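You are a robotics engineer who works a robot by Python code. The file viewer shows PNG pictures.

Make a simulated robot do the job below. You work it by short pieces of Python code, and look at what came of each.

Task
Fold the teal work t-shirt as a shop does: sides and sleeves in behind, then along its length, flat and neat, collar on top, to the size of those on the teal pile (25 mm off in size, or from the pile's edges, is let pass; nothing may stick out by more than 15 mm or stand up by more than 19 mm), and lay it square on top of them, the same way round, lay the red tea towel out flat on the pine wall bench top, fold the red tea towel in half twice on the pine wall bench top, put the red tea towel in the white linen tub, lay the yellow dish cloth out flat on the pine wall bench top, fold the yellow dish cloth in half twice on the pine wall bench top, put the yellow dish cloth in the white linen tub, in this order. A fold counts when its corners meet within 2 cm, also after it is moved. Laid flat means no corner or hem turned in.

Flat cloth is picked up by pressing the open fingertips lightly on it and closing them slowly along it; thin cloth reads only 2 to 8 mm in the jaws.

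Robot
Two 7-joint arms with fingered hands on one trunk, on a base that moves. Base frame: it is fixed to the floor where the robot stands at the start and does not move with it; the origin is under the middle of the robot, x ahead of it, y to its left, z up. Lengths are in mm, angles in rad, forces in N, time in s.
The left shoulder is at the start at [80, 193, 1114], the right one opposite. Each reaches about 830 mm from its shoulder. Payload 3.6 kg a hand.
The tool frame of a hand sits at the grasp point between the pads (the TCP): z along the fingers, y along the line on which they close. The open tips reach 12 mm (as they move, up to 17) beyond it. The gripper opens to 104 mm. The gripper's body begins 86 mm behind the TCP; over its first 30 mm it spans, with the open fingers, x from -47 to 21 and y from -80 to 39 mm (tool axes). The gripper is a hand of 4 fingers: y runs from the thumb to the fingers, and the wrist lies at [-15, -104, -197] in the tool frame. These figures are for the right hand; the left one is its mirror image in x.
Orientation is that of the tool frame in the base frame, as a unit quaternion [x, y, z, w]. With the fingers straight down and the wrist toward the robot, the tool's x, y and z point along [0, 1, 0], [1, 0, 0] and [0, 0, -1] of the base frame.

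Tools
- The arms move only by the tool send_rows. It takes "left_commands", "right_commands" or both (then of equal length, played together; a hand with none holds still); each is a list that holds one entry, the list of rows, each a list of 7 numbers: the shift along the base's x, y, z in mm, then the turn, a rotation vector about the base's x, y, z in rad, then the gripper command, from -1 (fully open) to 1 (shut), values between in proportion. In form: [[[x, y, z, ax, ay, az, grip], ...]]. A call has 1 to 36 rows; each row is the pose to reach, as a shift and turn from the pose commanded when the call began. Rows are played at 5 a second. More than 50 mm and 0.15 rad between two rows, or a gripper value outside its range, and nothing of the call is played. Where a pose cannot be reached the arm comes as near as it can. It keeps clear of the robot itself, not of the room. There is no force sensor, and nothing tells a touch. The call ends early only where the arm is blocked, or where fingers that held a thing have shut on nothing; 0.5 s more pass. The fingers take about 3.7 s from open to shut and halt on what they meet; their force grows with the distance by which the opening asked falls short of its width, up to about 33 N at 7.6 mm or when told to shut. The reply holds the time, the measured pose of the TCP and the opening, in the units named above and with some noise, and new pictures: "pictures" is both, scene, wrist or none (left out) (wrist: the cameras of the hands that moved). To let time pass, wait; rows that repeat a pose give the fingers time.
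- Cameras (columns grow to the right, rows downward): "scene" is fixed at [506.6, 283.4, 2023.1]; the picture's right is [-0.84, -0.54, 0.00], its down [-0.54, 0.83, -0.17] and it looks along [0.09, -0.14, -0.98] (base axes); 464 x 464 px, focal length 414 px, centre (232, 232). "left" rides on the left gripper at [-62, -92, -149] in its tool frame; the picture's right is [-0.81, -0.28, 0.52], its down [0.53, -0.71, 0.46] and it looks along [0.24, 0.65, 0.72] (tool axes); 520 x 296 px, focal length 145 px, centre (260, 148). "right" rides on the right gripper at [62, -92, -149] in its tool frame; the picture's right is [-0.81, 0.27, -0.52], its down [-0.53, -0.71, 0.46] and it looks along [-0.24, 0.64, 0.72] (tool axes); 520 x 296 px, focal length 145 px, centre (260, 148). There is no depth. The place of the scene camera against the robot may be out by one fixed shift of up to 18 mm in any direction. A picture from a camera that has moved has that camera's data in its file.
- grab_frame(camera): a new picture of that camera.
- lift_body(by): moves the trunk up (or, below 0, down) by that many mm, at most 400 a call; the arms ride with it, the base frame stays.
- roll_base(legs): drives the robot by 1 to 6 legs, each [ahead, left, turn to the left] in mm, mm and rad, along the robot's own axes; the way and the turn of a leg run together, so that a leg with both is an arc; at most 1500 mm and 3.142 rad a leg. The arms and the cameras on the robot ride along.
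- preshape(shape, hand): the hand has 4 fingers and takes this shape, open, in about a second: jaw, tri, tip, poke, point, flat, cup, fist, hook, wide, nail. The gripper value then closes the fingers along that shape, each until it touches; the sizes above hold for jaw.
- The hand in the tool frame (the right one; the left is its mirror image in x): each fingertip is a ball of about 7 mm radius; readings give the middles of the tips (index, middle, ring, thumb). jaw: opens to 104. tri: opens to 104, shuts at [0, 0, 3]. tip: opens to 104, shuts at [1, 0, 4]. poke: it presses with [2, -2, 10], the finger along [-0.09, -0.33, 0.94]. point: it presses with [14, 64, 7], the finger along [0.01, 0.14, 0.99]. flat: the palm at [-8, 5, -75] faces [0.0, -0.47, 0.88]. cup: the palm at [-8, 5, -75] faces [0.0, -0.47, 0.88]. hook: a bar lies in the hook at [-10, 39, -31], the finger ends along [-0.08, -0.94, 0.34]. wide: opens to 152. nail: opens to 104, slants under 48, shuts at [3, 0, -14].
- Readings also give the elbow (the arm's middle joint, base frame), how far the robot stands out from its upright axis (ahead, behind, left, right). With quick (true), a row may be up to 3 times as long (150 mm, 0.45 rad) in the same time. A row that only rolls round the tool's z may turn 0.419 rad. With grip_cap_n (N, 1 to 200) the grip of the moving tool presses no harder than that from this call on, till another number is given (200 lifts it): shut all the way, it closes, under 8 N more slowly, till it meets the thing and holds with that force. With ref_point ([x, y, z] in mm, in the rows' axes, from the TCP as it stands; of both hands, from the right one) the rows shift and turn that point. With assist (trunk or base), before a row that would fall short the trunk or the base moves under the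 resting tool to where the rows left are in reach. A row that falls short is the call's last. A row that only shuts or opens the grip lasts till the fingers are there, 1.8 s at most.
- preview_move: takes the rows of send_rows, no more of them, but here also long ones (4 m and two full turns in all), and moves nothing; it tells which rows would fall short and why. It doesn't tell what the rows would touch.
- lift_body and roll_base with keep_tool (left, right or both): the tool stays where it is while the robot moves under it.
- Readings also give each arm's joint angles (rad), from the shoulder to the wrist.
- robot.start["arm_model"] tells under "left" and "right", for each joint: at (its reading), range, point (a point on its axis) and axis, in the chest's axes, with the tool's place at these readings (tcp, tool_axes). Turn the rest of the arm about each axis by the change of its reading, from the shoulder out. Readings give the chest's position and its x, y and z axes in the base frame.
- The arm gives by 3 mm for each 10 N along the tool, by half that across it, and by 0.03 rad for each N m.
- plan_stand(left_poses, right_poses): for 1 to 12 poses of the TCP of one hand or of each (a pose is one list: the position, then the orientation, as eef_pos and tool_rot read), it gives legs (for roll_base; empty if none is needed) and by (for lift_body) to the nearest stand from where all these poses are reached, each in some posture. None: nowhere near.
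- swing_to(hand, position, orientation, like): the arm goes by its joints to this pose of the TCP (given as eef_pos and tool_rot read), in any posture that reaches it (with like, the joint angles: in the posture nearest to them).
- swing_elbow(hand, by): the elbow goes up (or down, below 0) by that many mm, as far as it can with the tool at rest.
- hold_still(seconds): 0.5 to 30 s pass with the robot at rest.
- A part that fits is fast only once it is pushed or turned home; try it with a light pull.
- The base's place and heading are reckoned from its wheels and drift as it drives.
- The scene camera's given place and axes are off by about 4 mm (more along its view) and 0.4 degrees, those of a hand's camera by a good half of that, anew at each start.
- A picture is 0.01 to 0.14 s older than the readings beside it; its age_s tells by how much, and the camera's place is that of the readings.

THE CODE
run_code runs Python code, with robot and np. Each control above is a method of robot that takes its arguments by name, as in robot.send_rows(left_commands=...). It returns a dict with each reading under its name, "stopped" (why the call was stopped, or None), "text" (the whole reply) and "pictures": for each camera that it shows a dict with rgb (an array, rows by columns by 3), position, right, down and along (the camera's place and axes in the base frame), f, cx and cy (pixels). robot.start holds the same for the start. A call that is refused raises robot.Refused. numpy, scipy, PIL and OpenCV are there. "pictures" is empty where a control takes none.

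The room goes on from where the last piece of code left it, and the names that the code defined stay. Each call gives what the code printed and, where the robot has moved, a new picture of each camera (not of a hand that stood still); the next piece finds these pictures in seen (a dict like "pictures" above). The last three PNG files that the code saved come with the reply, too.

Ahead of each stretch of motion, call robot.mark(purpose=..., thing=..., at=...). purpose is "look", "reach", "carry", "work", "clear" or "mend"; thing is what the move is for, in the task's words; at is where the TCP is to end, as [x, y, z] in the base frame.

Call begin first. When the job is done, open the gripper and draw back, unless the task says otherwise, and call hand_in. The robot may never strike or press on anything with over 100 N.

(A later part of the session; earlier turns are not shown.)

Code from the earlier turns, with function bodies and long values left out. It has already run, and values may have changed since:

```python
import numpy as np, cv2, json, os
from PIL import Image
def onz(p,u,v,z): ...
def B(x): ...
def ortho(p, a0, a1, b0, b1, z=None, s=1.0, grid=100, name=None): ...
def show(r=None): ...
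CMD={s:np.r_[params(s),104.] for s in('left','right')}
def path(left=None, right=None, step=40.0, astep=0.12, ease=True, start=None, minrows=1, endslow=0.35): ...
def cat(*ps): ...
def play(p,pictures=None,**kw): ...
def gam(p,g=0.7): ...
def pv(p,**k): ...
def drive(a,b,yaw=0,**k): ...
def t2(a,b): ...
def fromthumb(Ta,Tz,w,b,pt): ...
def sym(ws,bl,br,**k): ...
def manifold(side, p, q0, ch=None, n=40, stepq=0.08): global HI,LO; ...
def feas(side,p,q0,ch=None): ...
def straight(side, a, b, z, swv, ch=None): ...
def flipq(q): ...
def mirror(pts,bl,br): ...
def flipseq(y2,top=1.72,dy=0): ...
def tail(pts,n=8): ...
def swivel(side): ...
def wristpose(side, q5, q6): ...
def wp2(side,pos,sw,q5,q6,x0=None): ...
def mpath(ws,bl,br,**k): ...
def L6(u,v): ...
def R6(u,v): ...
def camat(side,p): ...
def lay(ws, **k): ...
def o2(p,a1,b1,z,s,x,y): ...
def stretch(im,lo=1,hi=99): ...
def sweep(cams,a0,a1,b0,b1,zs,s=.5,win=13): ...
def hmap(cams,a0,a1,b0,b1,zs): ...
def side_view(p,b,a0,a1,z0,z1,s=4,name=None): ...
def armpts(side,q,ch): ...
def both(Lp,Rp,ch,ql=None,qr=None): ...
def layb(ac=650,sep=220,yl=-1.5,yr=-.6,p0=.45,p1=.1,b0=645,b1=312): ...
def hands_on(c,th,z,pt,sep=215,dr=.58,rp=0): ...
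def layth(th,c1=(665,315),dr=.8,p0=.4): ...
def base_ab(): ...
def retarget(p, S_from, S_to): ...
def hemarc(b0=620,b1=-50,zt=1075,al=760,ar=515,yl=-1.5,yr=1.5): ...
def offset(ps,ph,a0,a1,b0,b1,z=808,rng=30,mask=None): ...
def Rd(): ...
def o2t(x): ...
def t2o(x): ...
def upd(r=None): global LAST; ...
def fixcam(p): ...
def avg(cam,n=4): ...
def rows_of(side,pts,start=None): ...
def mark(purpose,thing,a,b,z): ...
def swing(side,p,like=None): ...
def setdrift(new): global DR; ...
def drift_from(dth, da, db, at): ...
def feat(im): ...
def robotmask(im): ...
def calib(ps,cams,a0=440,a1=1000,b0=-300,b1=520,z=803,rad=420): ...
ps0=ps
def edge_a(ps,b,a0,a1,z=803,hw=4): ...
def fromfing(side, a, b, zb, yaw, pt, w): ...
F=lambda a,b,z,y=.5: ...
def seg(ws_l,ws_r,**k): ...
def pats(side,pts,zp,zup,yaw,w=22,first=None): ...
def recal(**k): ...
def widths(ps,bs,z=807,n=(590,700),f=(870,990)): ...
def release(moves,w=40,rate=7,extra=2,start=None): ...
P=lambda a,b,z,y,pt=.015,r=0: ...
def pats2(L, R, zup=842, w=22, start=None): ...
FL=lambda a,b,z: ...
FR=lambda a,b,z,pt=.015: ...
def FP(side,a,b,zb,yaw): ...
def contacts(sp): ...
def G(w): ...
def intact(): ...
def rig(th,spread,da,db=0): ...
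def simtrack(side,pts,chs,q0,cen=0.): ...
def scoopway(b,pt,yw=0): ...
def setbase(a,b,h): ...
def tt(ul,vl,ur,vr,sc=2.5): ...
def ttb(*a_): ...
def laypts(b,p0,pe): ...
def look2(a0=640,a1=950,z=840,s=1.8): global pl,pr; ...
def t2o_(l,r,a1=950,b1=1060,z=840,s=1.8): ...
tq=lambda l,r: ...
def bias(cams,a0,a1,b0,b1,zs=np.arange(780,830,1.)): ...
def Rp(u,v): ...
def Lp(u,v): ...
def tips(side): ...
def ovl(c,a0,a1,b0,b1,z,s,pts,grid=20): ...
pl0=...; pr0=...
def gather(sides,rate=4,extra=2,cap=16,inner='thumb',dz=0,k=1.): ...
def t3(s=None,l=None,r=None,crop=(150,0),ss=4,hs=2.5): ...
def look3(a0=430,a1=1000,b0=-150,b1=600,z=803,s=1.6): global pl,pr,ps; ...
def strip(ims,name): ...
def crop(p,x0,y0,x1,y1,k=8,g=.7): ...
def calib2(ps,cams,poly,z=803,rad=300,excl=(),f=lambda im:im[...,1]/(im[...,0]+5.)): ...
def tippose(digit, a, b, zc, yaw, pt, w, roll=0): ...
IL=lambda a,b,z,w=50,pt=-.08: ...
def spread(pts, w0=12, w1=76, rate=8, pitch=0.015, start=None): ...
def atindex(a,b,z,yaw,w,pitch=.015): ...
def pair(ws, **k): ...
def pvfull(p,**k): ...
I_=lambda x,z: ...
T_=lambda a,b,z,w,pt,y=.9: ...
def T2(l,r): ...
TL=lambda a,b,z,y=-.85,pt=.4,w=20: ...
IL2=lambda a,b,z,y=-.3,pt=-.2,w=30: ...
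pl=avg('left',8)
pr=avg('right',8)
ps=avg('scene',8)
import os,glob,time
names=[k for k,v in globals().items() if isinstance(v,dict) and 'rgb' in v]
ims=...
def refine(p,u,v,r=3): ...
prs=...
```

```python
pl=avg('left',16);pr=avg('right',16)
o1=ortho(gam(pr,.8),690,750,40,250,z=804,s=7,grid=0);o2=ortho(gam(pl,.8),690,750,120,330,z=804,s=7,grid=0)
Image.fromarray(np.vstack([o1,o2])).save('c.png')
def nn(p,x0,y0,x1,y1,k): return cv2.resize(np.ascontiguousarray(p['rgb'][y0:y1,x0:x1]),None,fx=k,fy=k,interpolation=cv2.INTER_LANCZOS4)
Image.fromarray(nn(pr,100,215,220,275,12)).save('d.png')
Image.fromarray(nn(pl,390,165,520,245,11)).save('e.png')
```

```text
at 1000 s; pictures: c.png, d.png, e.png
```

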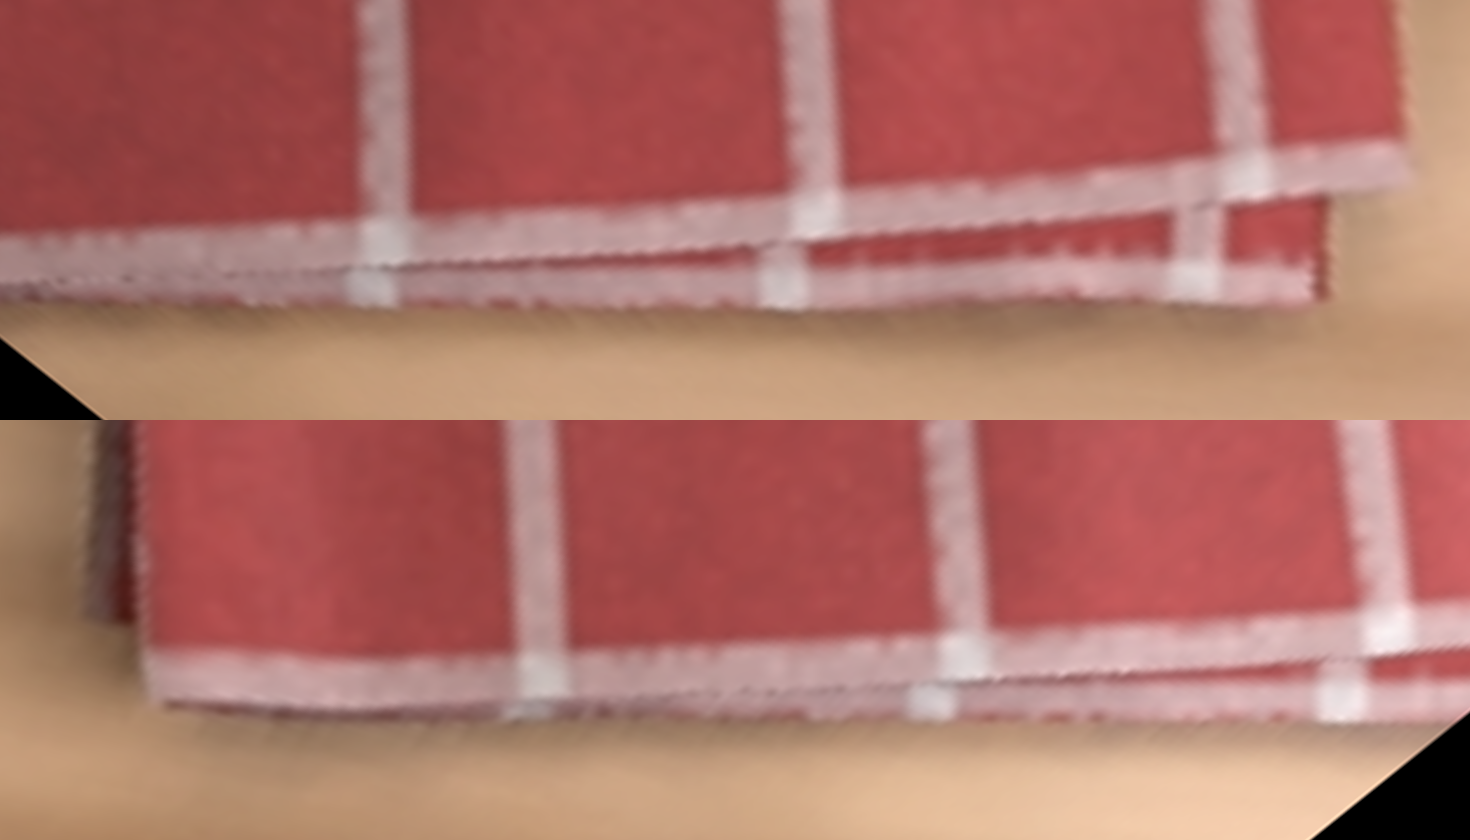

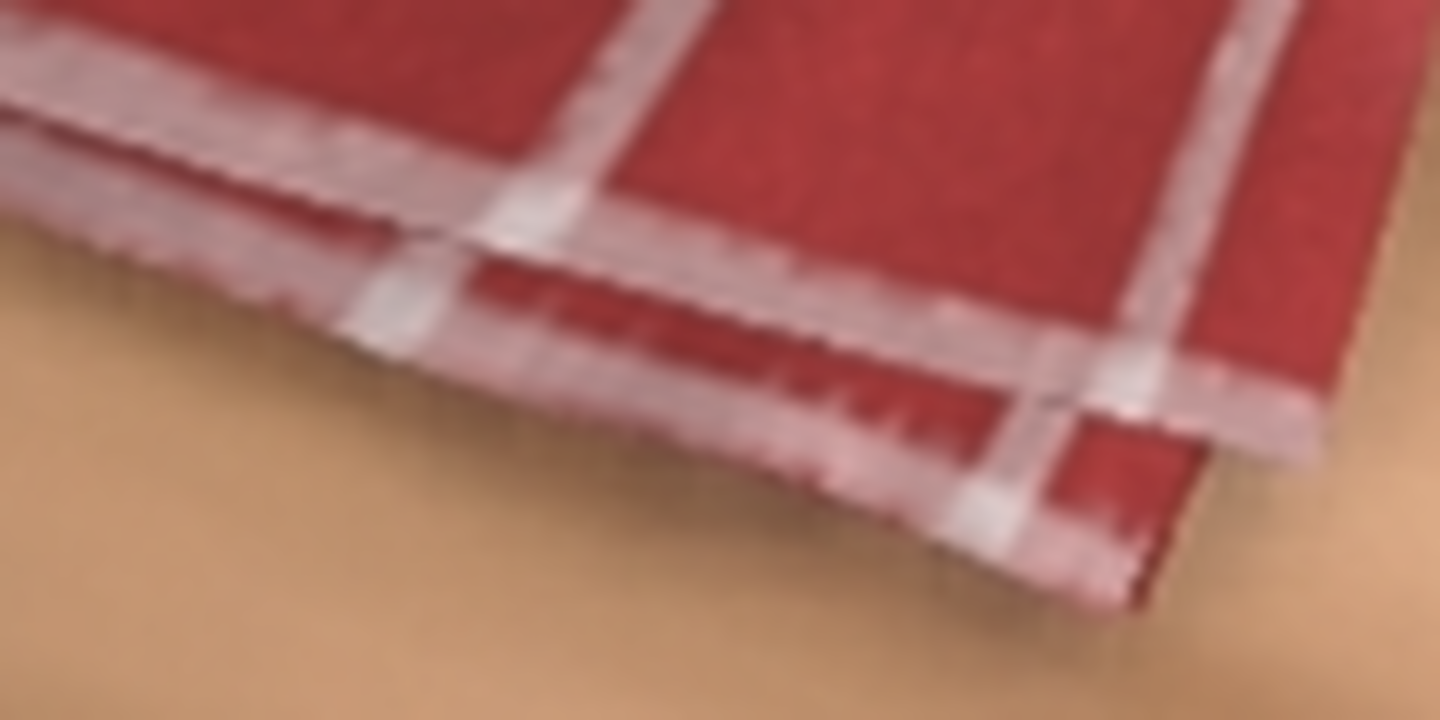

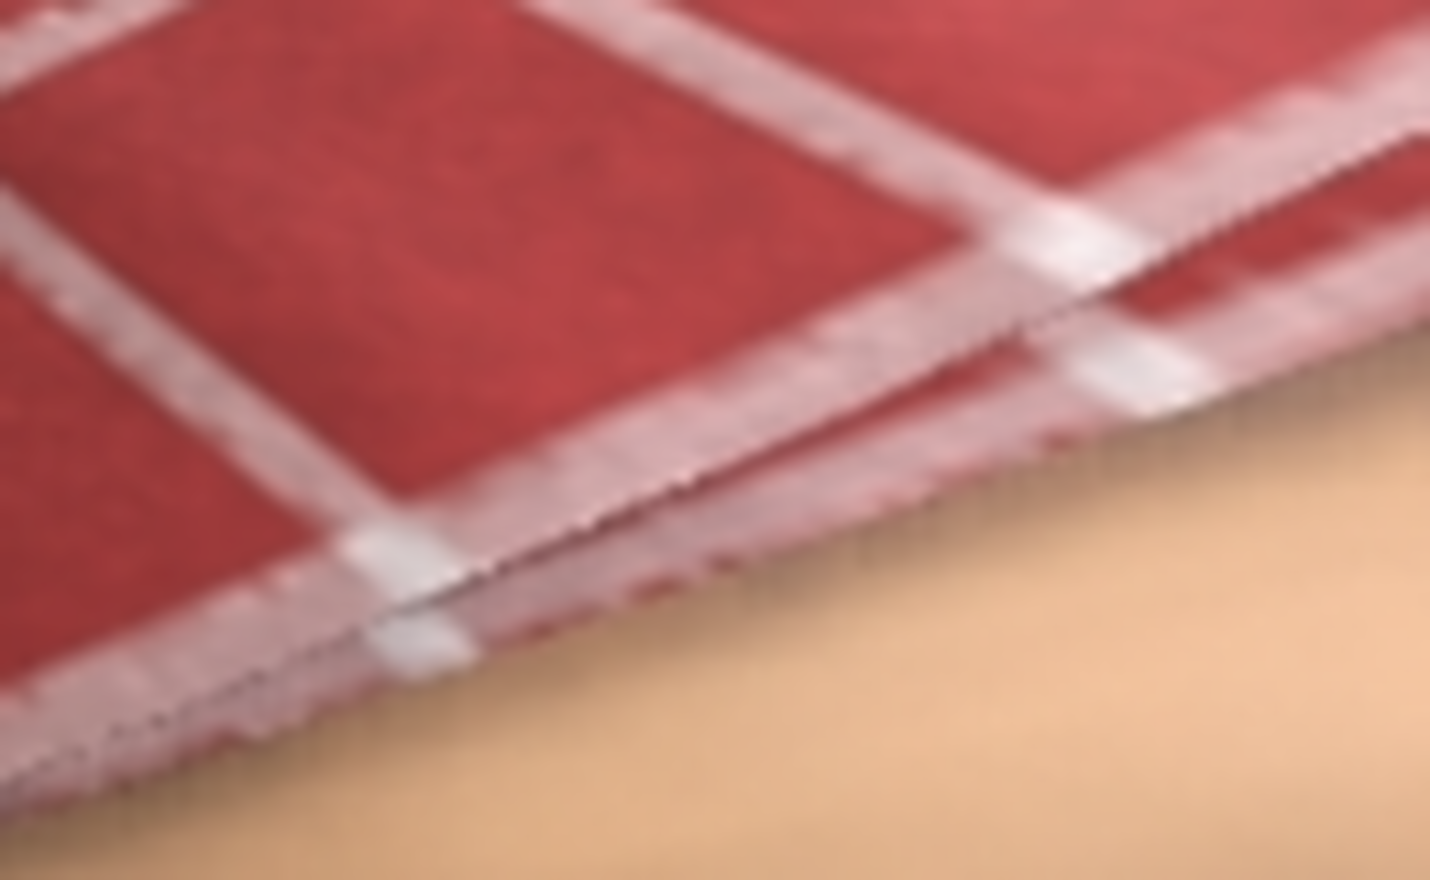

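```python
for da in (100,160,200):
  for yr,yl in ((1.57,-1.57),(1.9,-1.57),(1.4,-1.4)):
    p=path(left=[(714-da,275,870,yl,.02,0,28),(714-da,275,812,yl,.02,0,28),(790-da,275,930,yl,.02,0,28),(895-da,275,960,yl,.02,0,28)],right=[(716-da,88,870,yr,.02,0,28),(716-da,88,812,yr,.02,0,28),(790-da,88,930,min(yr,1.57),.02,0,28),(895-da,88,960,min(yr,1.57),.02,0,28)],step=120,astep=.3,ease=False)
    print(da,yr,yl,pv(p)[:420]);print()
```

```text
100 1.57 -1.57 8 rows: left hand would fall short: row 8 (row 8: the arm is stretched; short by 44.0 mm and 0.0 rad; no clear posture reaches the last pose from here; it does with the base 100.0 mm ahead and 0.0 to the left; it does with the tool turned | right hand would fall short: row 8 (row 8: the arm is stretched; short by 43.0 mm and 0.0 rad; no clear posture reaches the last pose from here; it does with the base 100.0 mm ahe

100 1.9 -1.57 10 rows: left hand would fall short: row 10 (row 10: the arm is stretched; short by 43.0 mm and 0.0 rad; no clear posture reaches the last pose from here; it does with the base 100.0 mm ahead and 0.0 to the left; it does with the tool turn | right hand would fall short: row 10 (row 10: the arm is stretched; short by 43.0 mm and 0.0 rad; no clear posture reaches the last pose from here; it does with the base 100.0 mm 

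100 1.4 -1.4 8 rows: left hand would fall short: row 8 (row 8: the arm is stretched; short by 24.0 mm and 0.0 rad; no clear posture reaches the last pose from here; it does with the base 100.0 mm ahead and 0.0 to the left; it does with the tool turned | right hand would fall short: row 8 (row 8: the arm is stretched; short by 24.0 mm and 0.0 rad; no clear posture reaches the last pose from here; it does with the base 100.0 mm ahe

160 1.57 -1.57 8 rows: every row is in reach

160 1.9 -1.57 10 rows: every row is in reach

160 1.4 -1.4 8 rows: every row is in reach

200 1.57 -1.57 8 rows: every row is in reach

200 1.9 -1.57 10 rows: every row is in reach

200 1.4 -1.4 8 rows: every row is in reach
at 1000 s; pictures: scene
```

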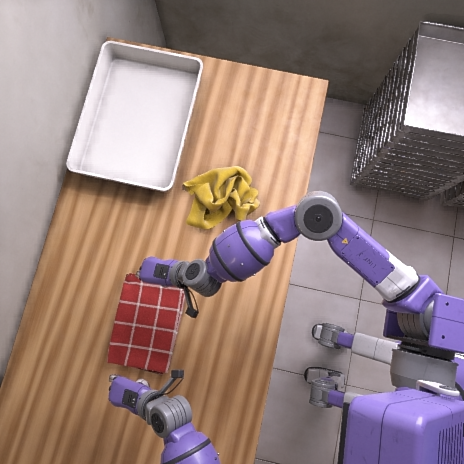

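```python
mark('mend','red tea towel',790,190,915)
r=drive(271,190,0,keep_tool='both');show()
p=path(left=[(722,290,868,-1.5,.02,0,28)],right=[(722,66,868,1.8,.02,0,28)],step=40,astep=.14)
print(pv(p))
if 'every row' in pv(p):
    mark('mend','red tea towel',722,66,868);play(p);show()
    look3(660,940,0,360,s=3)
    d_=calib2(ps,[pl,pr],[(715,300),(875,300),(880,70),(725,70)],z=805,rad=260)
```

```text
left abz [785.4 323.3 914.7] w 43.9 y [0.98, 0.0, 0.2] z [0.2, -0.0, -0.98] q [2.07, 0.92, -1.74, 2.26, 0.58, -1.32, 1.54] elb [ 555.9  610.8 1131. ]
right abz [785.7  56.6 914.2] w 42.9 y [0.98, 0.0, 0.2] z [0.2, 0.0, -0.98] q [2.38, 0.83, -2.1, 2.26, 0.6, -1.2, 1.74] elb [ 565.2 -217.3 1191. ]
base ab [269.8 188.2] head -0.002 chest [ 325.1  188.9 1151.1] travel [-375.0, 162.0] t 1004.1 stopped None
15 rows: every row is in reach
left abz [721.7 289.2 868.3] w 28.9 y [0.07, -1.0, 0.02] z [0.0, -0.02, -1.0] q [2.13, 0.93, -1.86, 1.91, 1.95, -0.76, -0.75] elb [ 551.8  615.  1138. ]
right abz [722.2  66.1 868.1] w 28.6 y [-0.23, 0.97, 0.02] z [0.0, 0.02, -1.0] q [2.16, 0.89, -1.9, 1.77, 2.2, -0.96, -1.22] elb [ 560.  -229.4 1144. ]
base ab [269.8 188.2] head -0.002 chest [ 324.9  188.9 1150.1] travel [-375.0, 162.0] t 1007.5 stopped None
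drift [-0.034, -0.603, -4.717] fit 0.183 2
at 1007 s; pictures: scene, right, left, l.png, r.png, o.png
```

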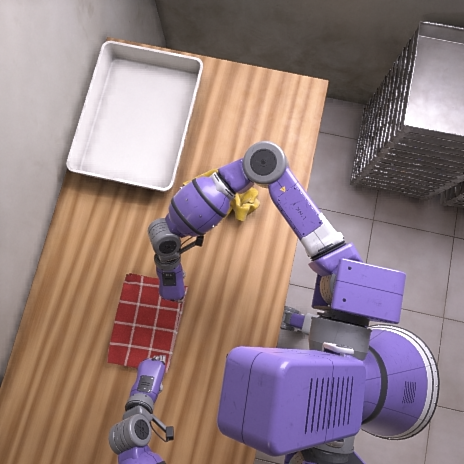

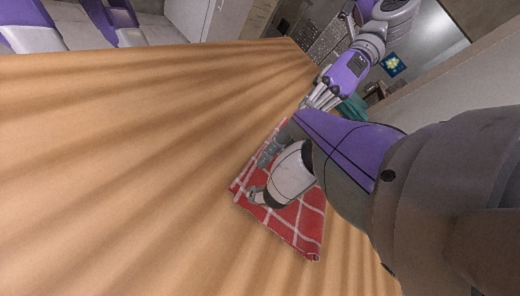

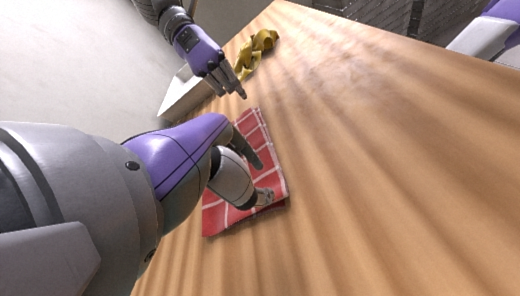

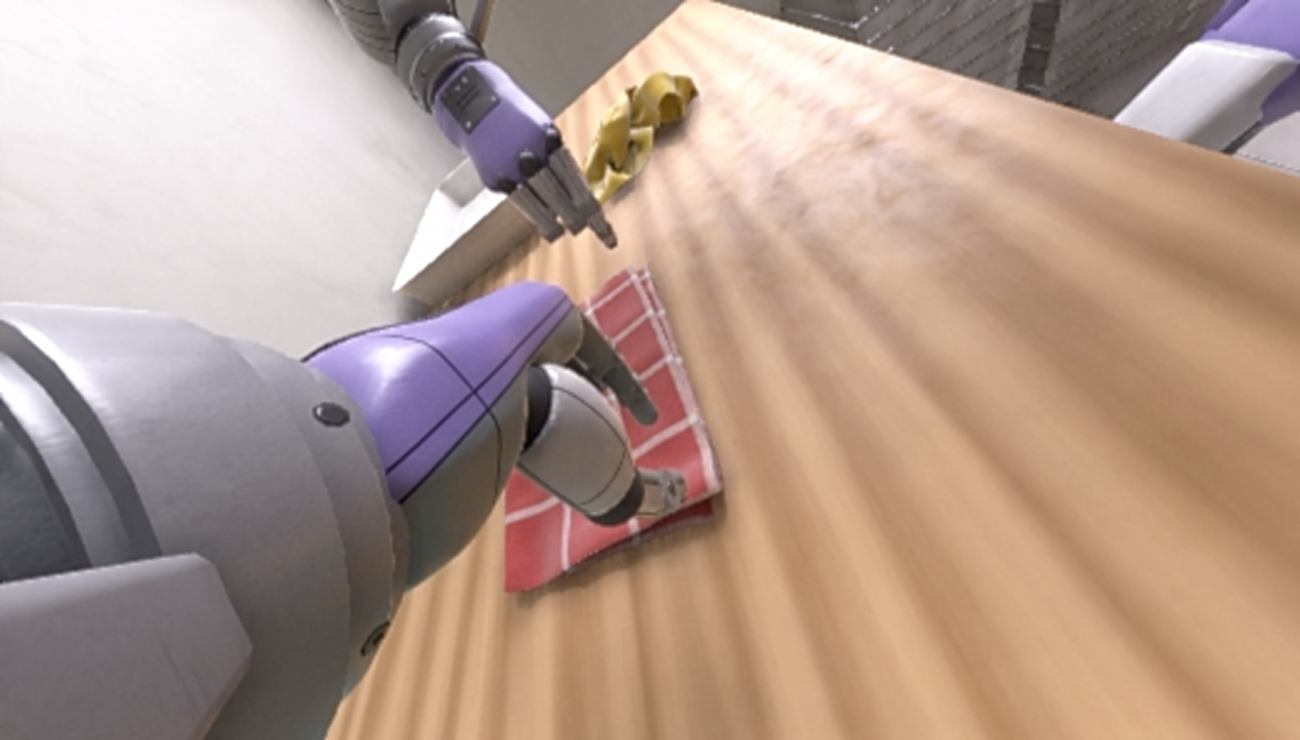

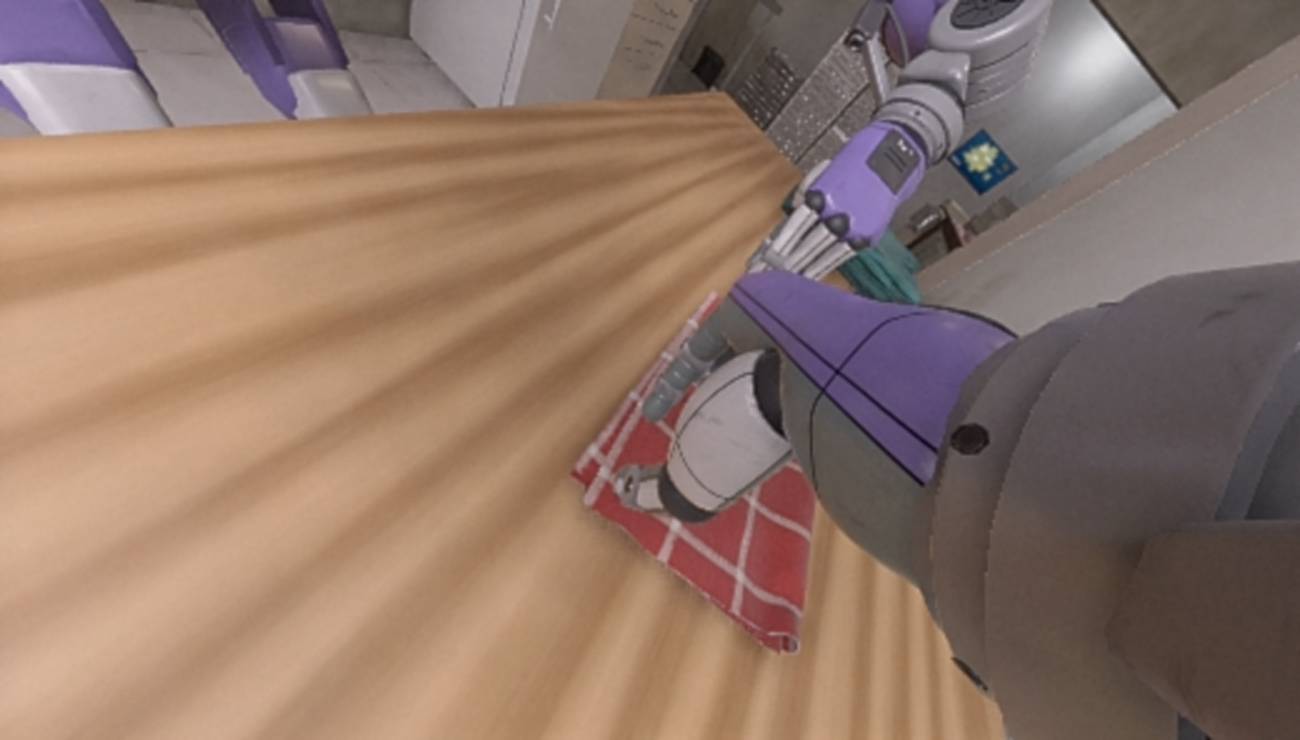

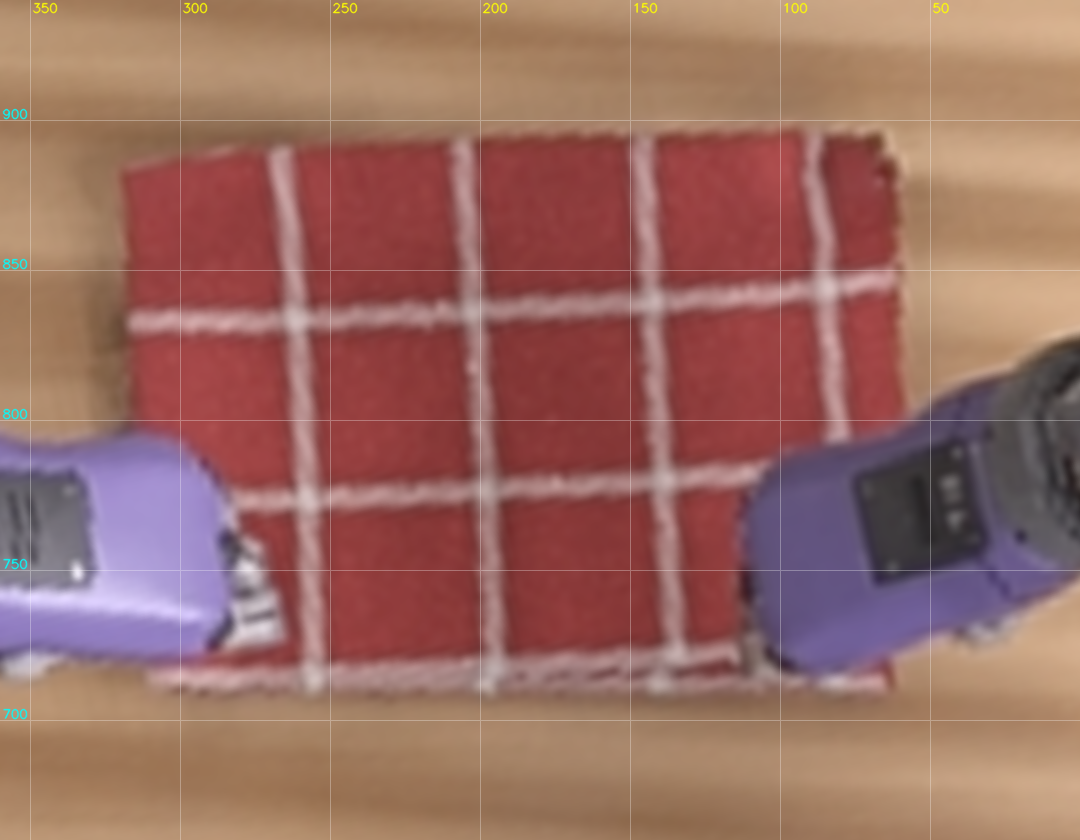

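```python
pl=avg('left',16);pr=avg('right',16)
def nn(p,x0,y0,x1,y1,k,g=.8): return cv2.resize(np.ascontiguousarray(gam(p,g)['rgb'][y0:y1,x0:x1]),None,fx=k,fy=k,interpolation=cv2.INTER_LANCZOS4)
Image.fromarray(nn(pr,220,175,330,270,11)).save('c.png')
Image.fromarray(nn(pl,195,170,300,245,12)).save('d.png')
strip([ortho(gam(pr,.8),690,910,20,130,z=804,s=5,grid=10),ortho(gam(pl,.8),690,910,240,350,z=805,s=5,grid=10)],'e.png')
print(B(pl['position']),B(pr['position']))
```

```text
[ 652.3  379.4 1014.7] [ 682.5  -41.3 1015.2]
at 1007 s; pictures: c.png, d.png, e.png
```

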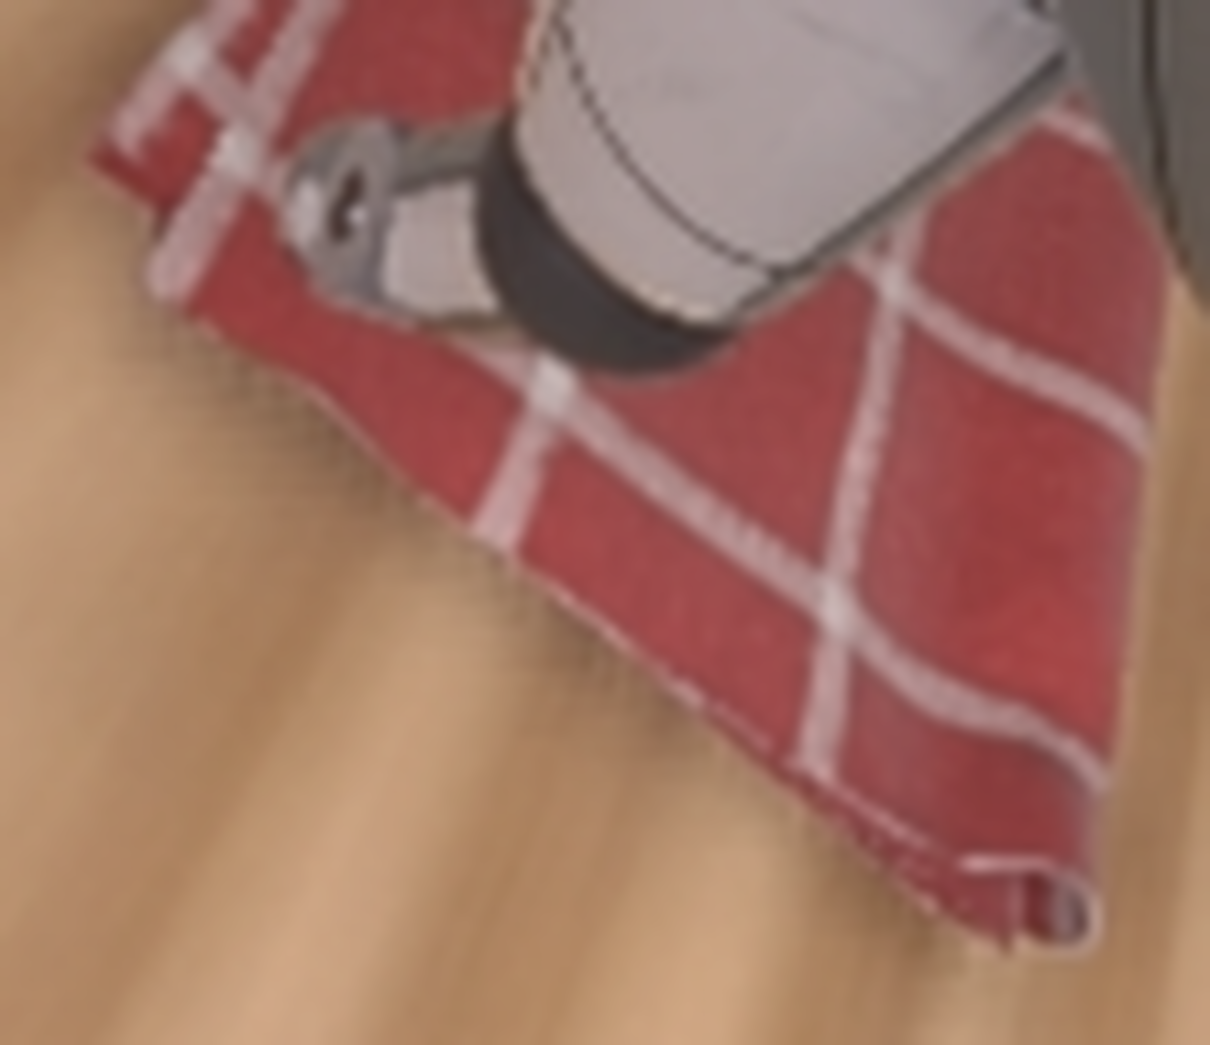

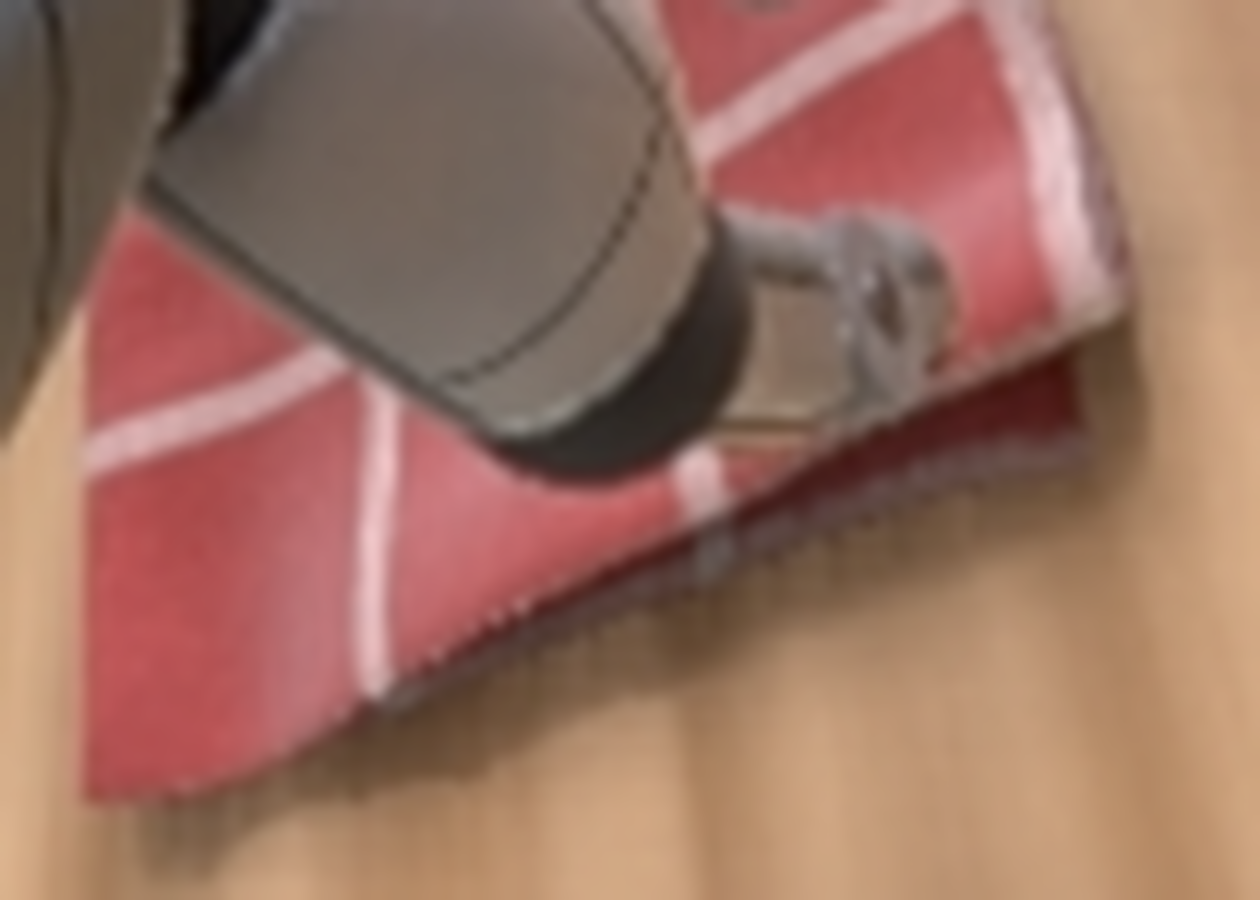

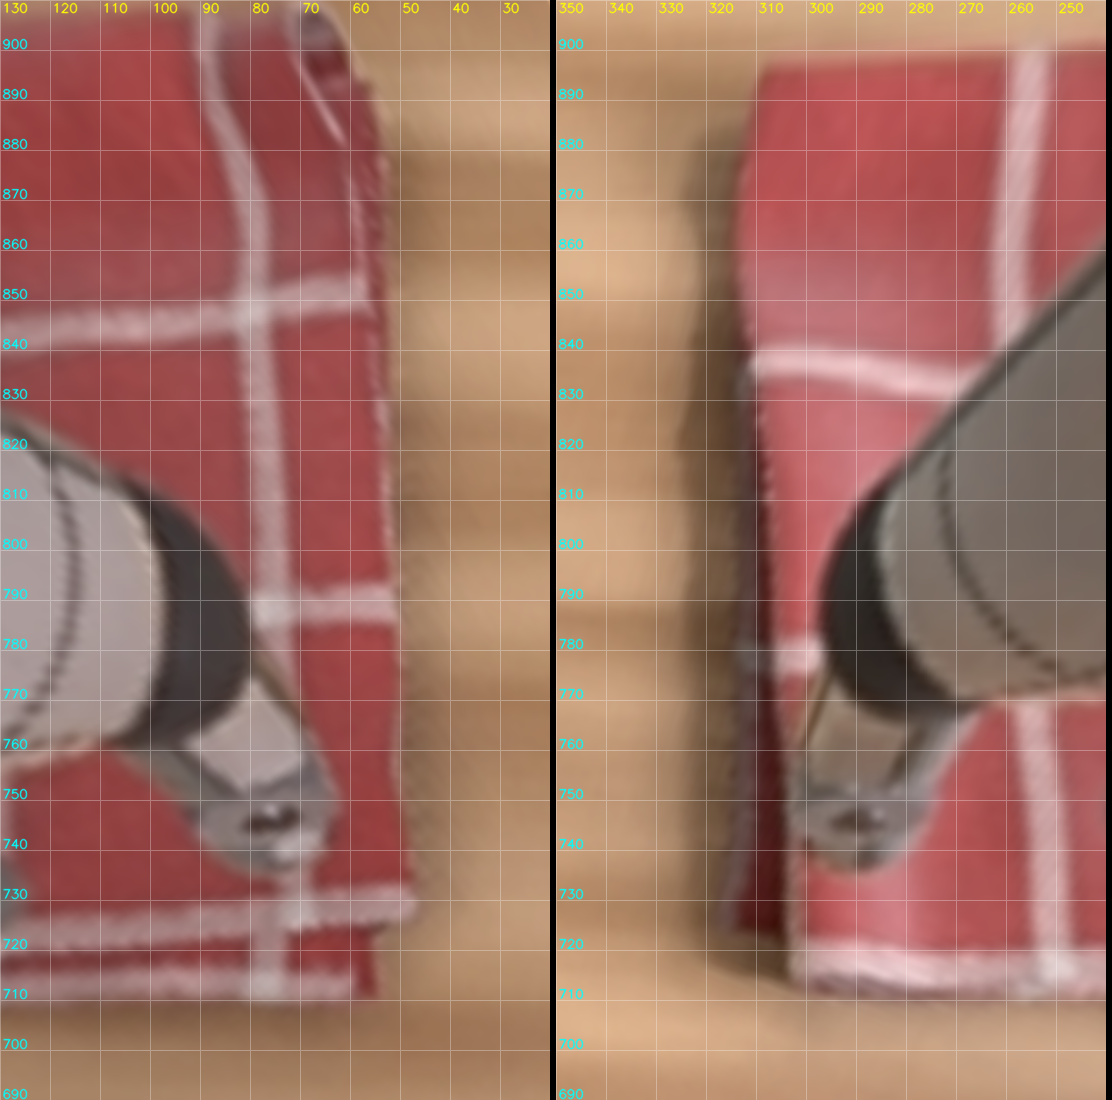

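```python
def two(T,I,zt,zi):
    # pose with thumb ball at T (a,b,zt) and index ball at I (a,b,zi)
    d=np.subtract(I,T);L=np.hypot(*d);yaw=float(np.arctan2(d[1],d[0]));pt=(zi-zt+.9)/L
    return tippose('index',I[0],I[1],zi,yaw,pt,L-14)
T0=(731.5,48.5);I0=(714.3,88)
p=path(right=[two(T0,I0,835,836.5),two(T0,I0,815,816.5)],step=25)
print(np.round(two(T0,I0,815,816.5),2),pv(p))
if 'every row' in pv(p):
    mark('mend','red tea towel',723,68,815);play(p);show();print(tips('right'))
    pr=avg('right',12)
    im=ortho(gam(pr,.8),695,775,25,115,z=804,s=10,grid=10)
    for t in tips('right'): cv2.circle(im,(int((115-t[1])*10),int((775-t[0])*10)),6,(0,255,0),-1)
    strip([nn(pr,235,165,295,225,13),im],'c.png')
```

```text
[722.7  68.7 819.    2.    0.1   0.   29.1] 5 rows: every row is in reach
left abz [721.8 289.4 868.1] w 28.6 y [0.07, -1.0, 0.02] z [0.0, -0.02, -1.0] q [2.13, 0.93, -1.86, 1.92, 1.94, -0.76, -0.74] elb [ 551.8  615.  1138. ]
right abz [722.1  68.9 818.6] w 29.1 y [-0.4, 0.92, 0.05] z [-0.02, 0.05, -1.0] q [2.0, 0.8, -1.84, 1.6, 2.24, -1.05, -1.49] elb [ 576.7 -208.9 1109. ]
base ab [269.8 188.2] head -0.002 chest [ 325.1  188.8 1150.1] travel [-375.0, 162.0] t 1008.8 stopped None
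[[713.6, 88.7, 815.5], [730.4, 49.3, 814.6]]
at 1009 s; pictures: scene, right, c.png
```

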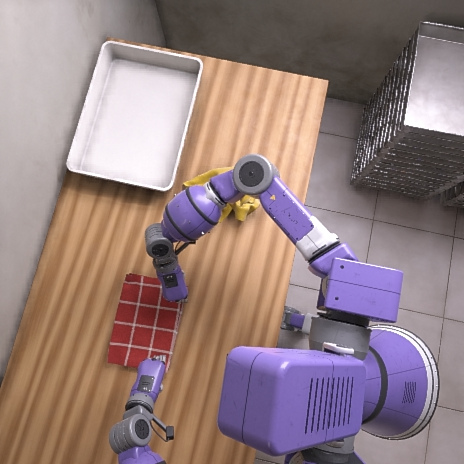

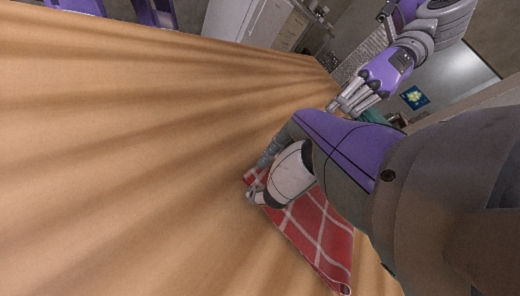

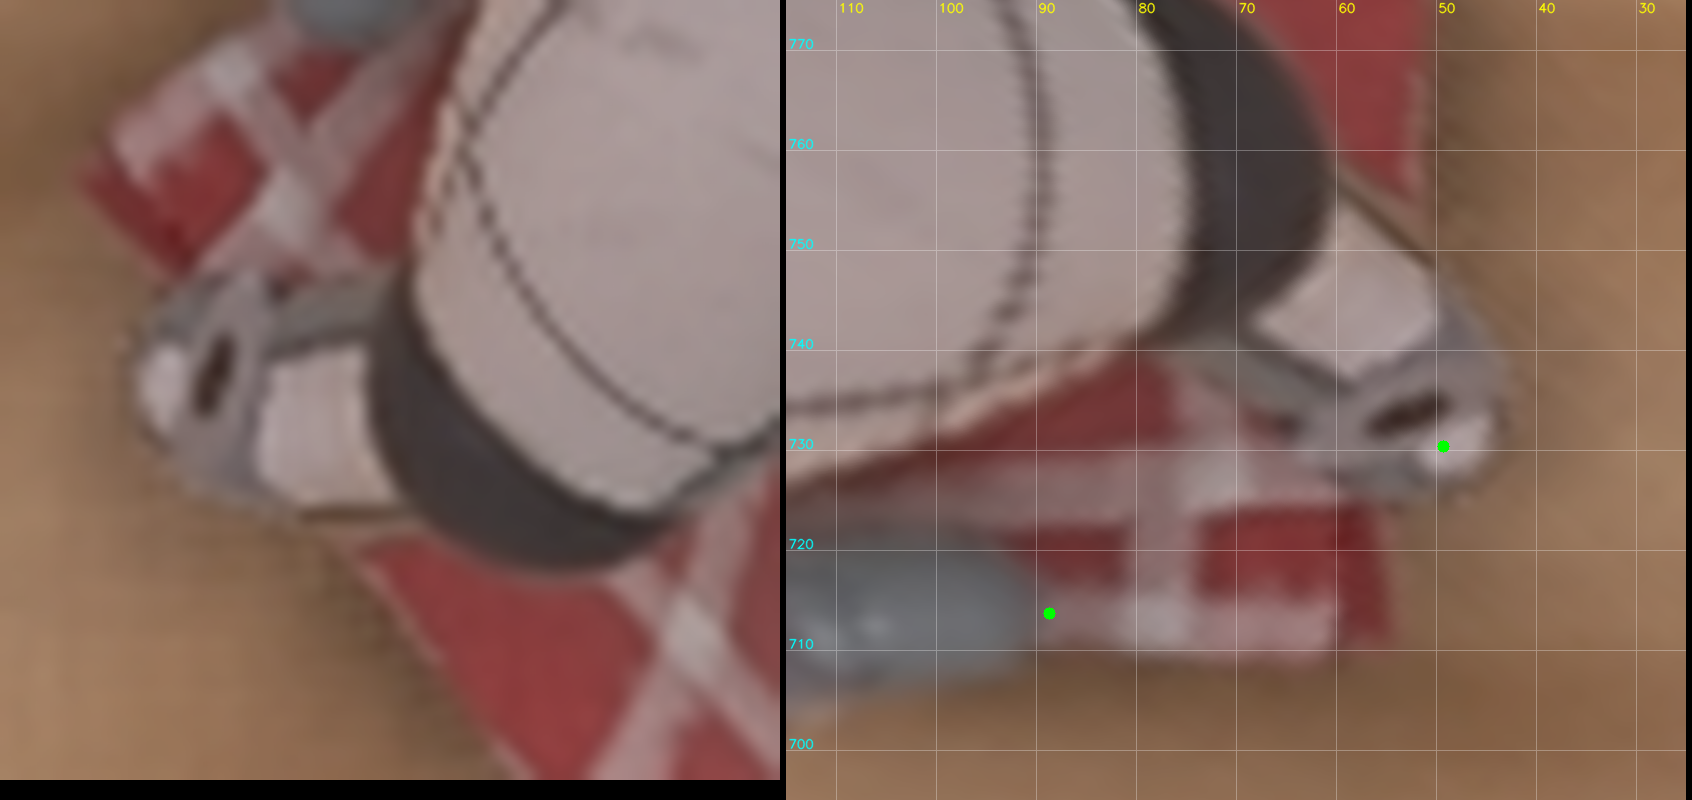

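```python
I0=(714.3,87.5)
pa=path(right=[two((732.3,47.7),I0,806.9,808.8)],step=5,ease=False)
pb={'right':np.array([two((732.3,47.7),I0,806.9,808.8),two((728.3,49.3),I0,806.9,808.8),two((724,51),I0,806.9,808.8),two((724,51),I0,806.9,808.8)])}
print(np.round(pb['right'],2))
pb['right'][1,6]=pb['right'][0,6]-3.1;pb['right'][2:,6]=pb['right'][0,6]-6.2
mark('mend','red tea towel',719,69,811);play(cat(pa,pb));show();print(tips('right'))
def rview(name='c.png'):
    global pr
    pr=avg('right',12)
    im=ortho(gam(pr,.8),690,790,25,125,z=804,s=8,grid=10)
    for t in tips('right'): cv2.circle(im,(int((125-t[1])*8),int((790-t[0])*8)),5,(0,255,0),-1)
    strip([nn(pr,225,155,305,235,10),im],name)
rview()
```

```text
[[723.1  68.1 811.1   2.    0.1   0.   29.7]
 [721.1  68.9 811.1   1.9   0.1   0.   26.7]
 [719.   69.7 811.1   1.8   0.1   0.   23.8]
 [719.   69.7 811.1   1.8   0.1   0.   23.8]]
left abz [721.7 289.4 868.1] w 28.6 y [0.07, -1.0, 0.02] z [0.0, -0.02, -1.0] q [2.12, 0.93, -1.86, 1.91, 1.94, -0.76, -0.75] elb [ 551.8  615.  1139. ]
right abz [718.4  69.7 811.6] w 15.6 y [-0.25, 0.96, 0.08] z [-0.02, 0.07, -1.0] q [1.99, 0.86, -1.87, 1.67, 2.22, -0.91, -1.38] elb [ 564.  -222.1 1108. ]
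base ab [269.8 188.2] head -0.002 chest [ 324.7  188.8 1151.3] travel [-375.0, 162.0] t 1010.5 stopped None
[[714.5, 78.5, 811.0], [720.6, 59.1, 810.1]]
at 1011 s; pictures: scene, right, c.png
```

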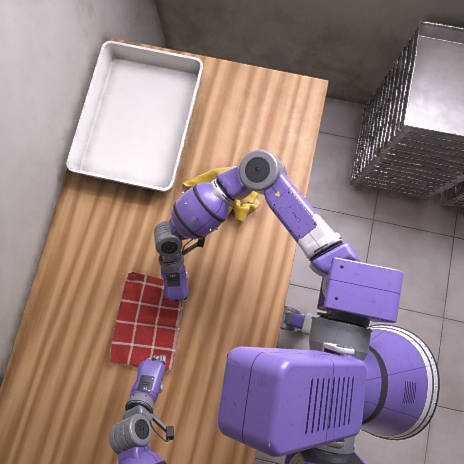

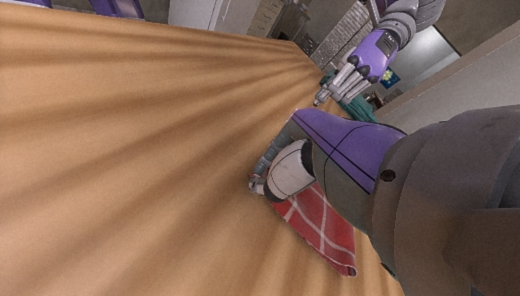

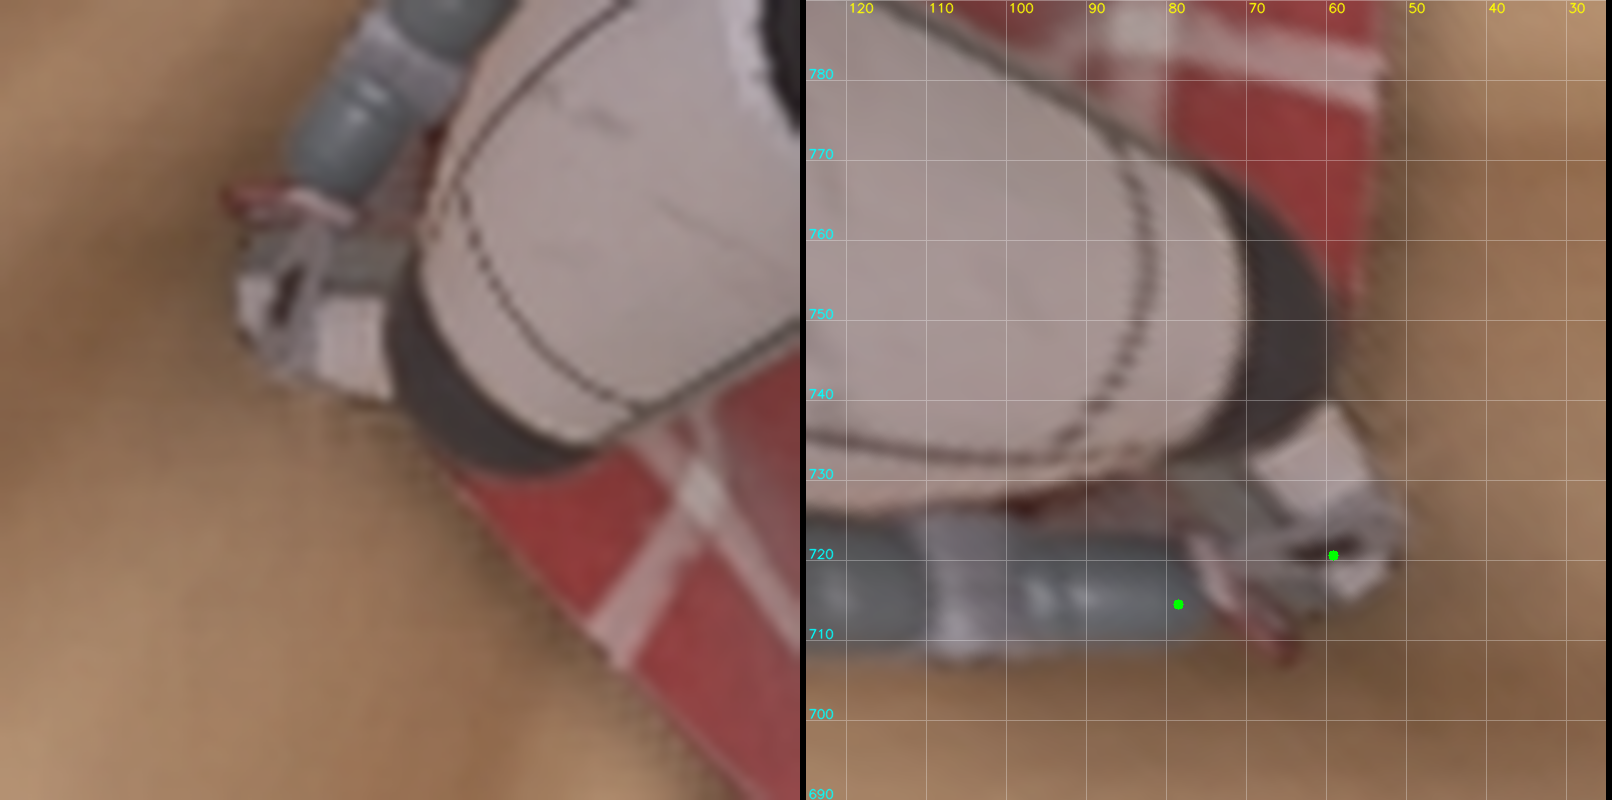

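```python
c=CMD['right'].copy()
p=cat({'right':np.array([[c[0],c[1],c[2]+1.5,*c[3:6],30],[c[0],c[1],c[2]+4,*c[3:6],36],[c[0],c[1],c[2]+8,*c[3:6],40]])})
q=path(right=[(735,62,840,1.7,.05,0,40),(765,50,872,1.45,.05,0,40)],start={'right':p['right'][-1]},step=25)
mark('clear','red tea towel',765,50,872);play(cat(p,q));show();print(tips('right'))
pr=avg('right',12);pl=avg('left',8);ps=avg('scene',8)
strip([nn(pr,190,150,320,270,7),ortho(gam(pr,.8),685,800,25,125,z=804,s=7,grid=10)],'c.png')
ortho(gam(ps,.7),680,920,20,340,z=808,s=3.5,grid=20,name='o.png')
```

```text
left abz [721.7 289.4 868.1] w 28.6 y [0.07, -1.0, 0.02] z [0.0, -0.02, -1.0] q [2.13, 0.93, -1.86, 1.91, 1.94, -0.76, -0.75] elb [ 551.8  615.  1139. ]
right abz [764.5  49.9 871.9] w 38.0 y [0.12, 0.99, 0.05] z [0.0, 0.05, -1.0] q [2.16, 0.94, -1.91, 1.72, 2.16, -0.8, -0.99] elb [ 549.2 -239.  1144.9]
base ab [269.8 188.2] head -0.002 chest [ 324.8  188.8 1150.8] travel [-375.0, 162.0] t 1012.7 stopped None
[[768.1, 76.6, 869.5], [761.7, 22.7, 867.2]]
at 1013 s; pictures: scene, right, c.png, o.png
```

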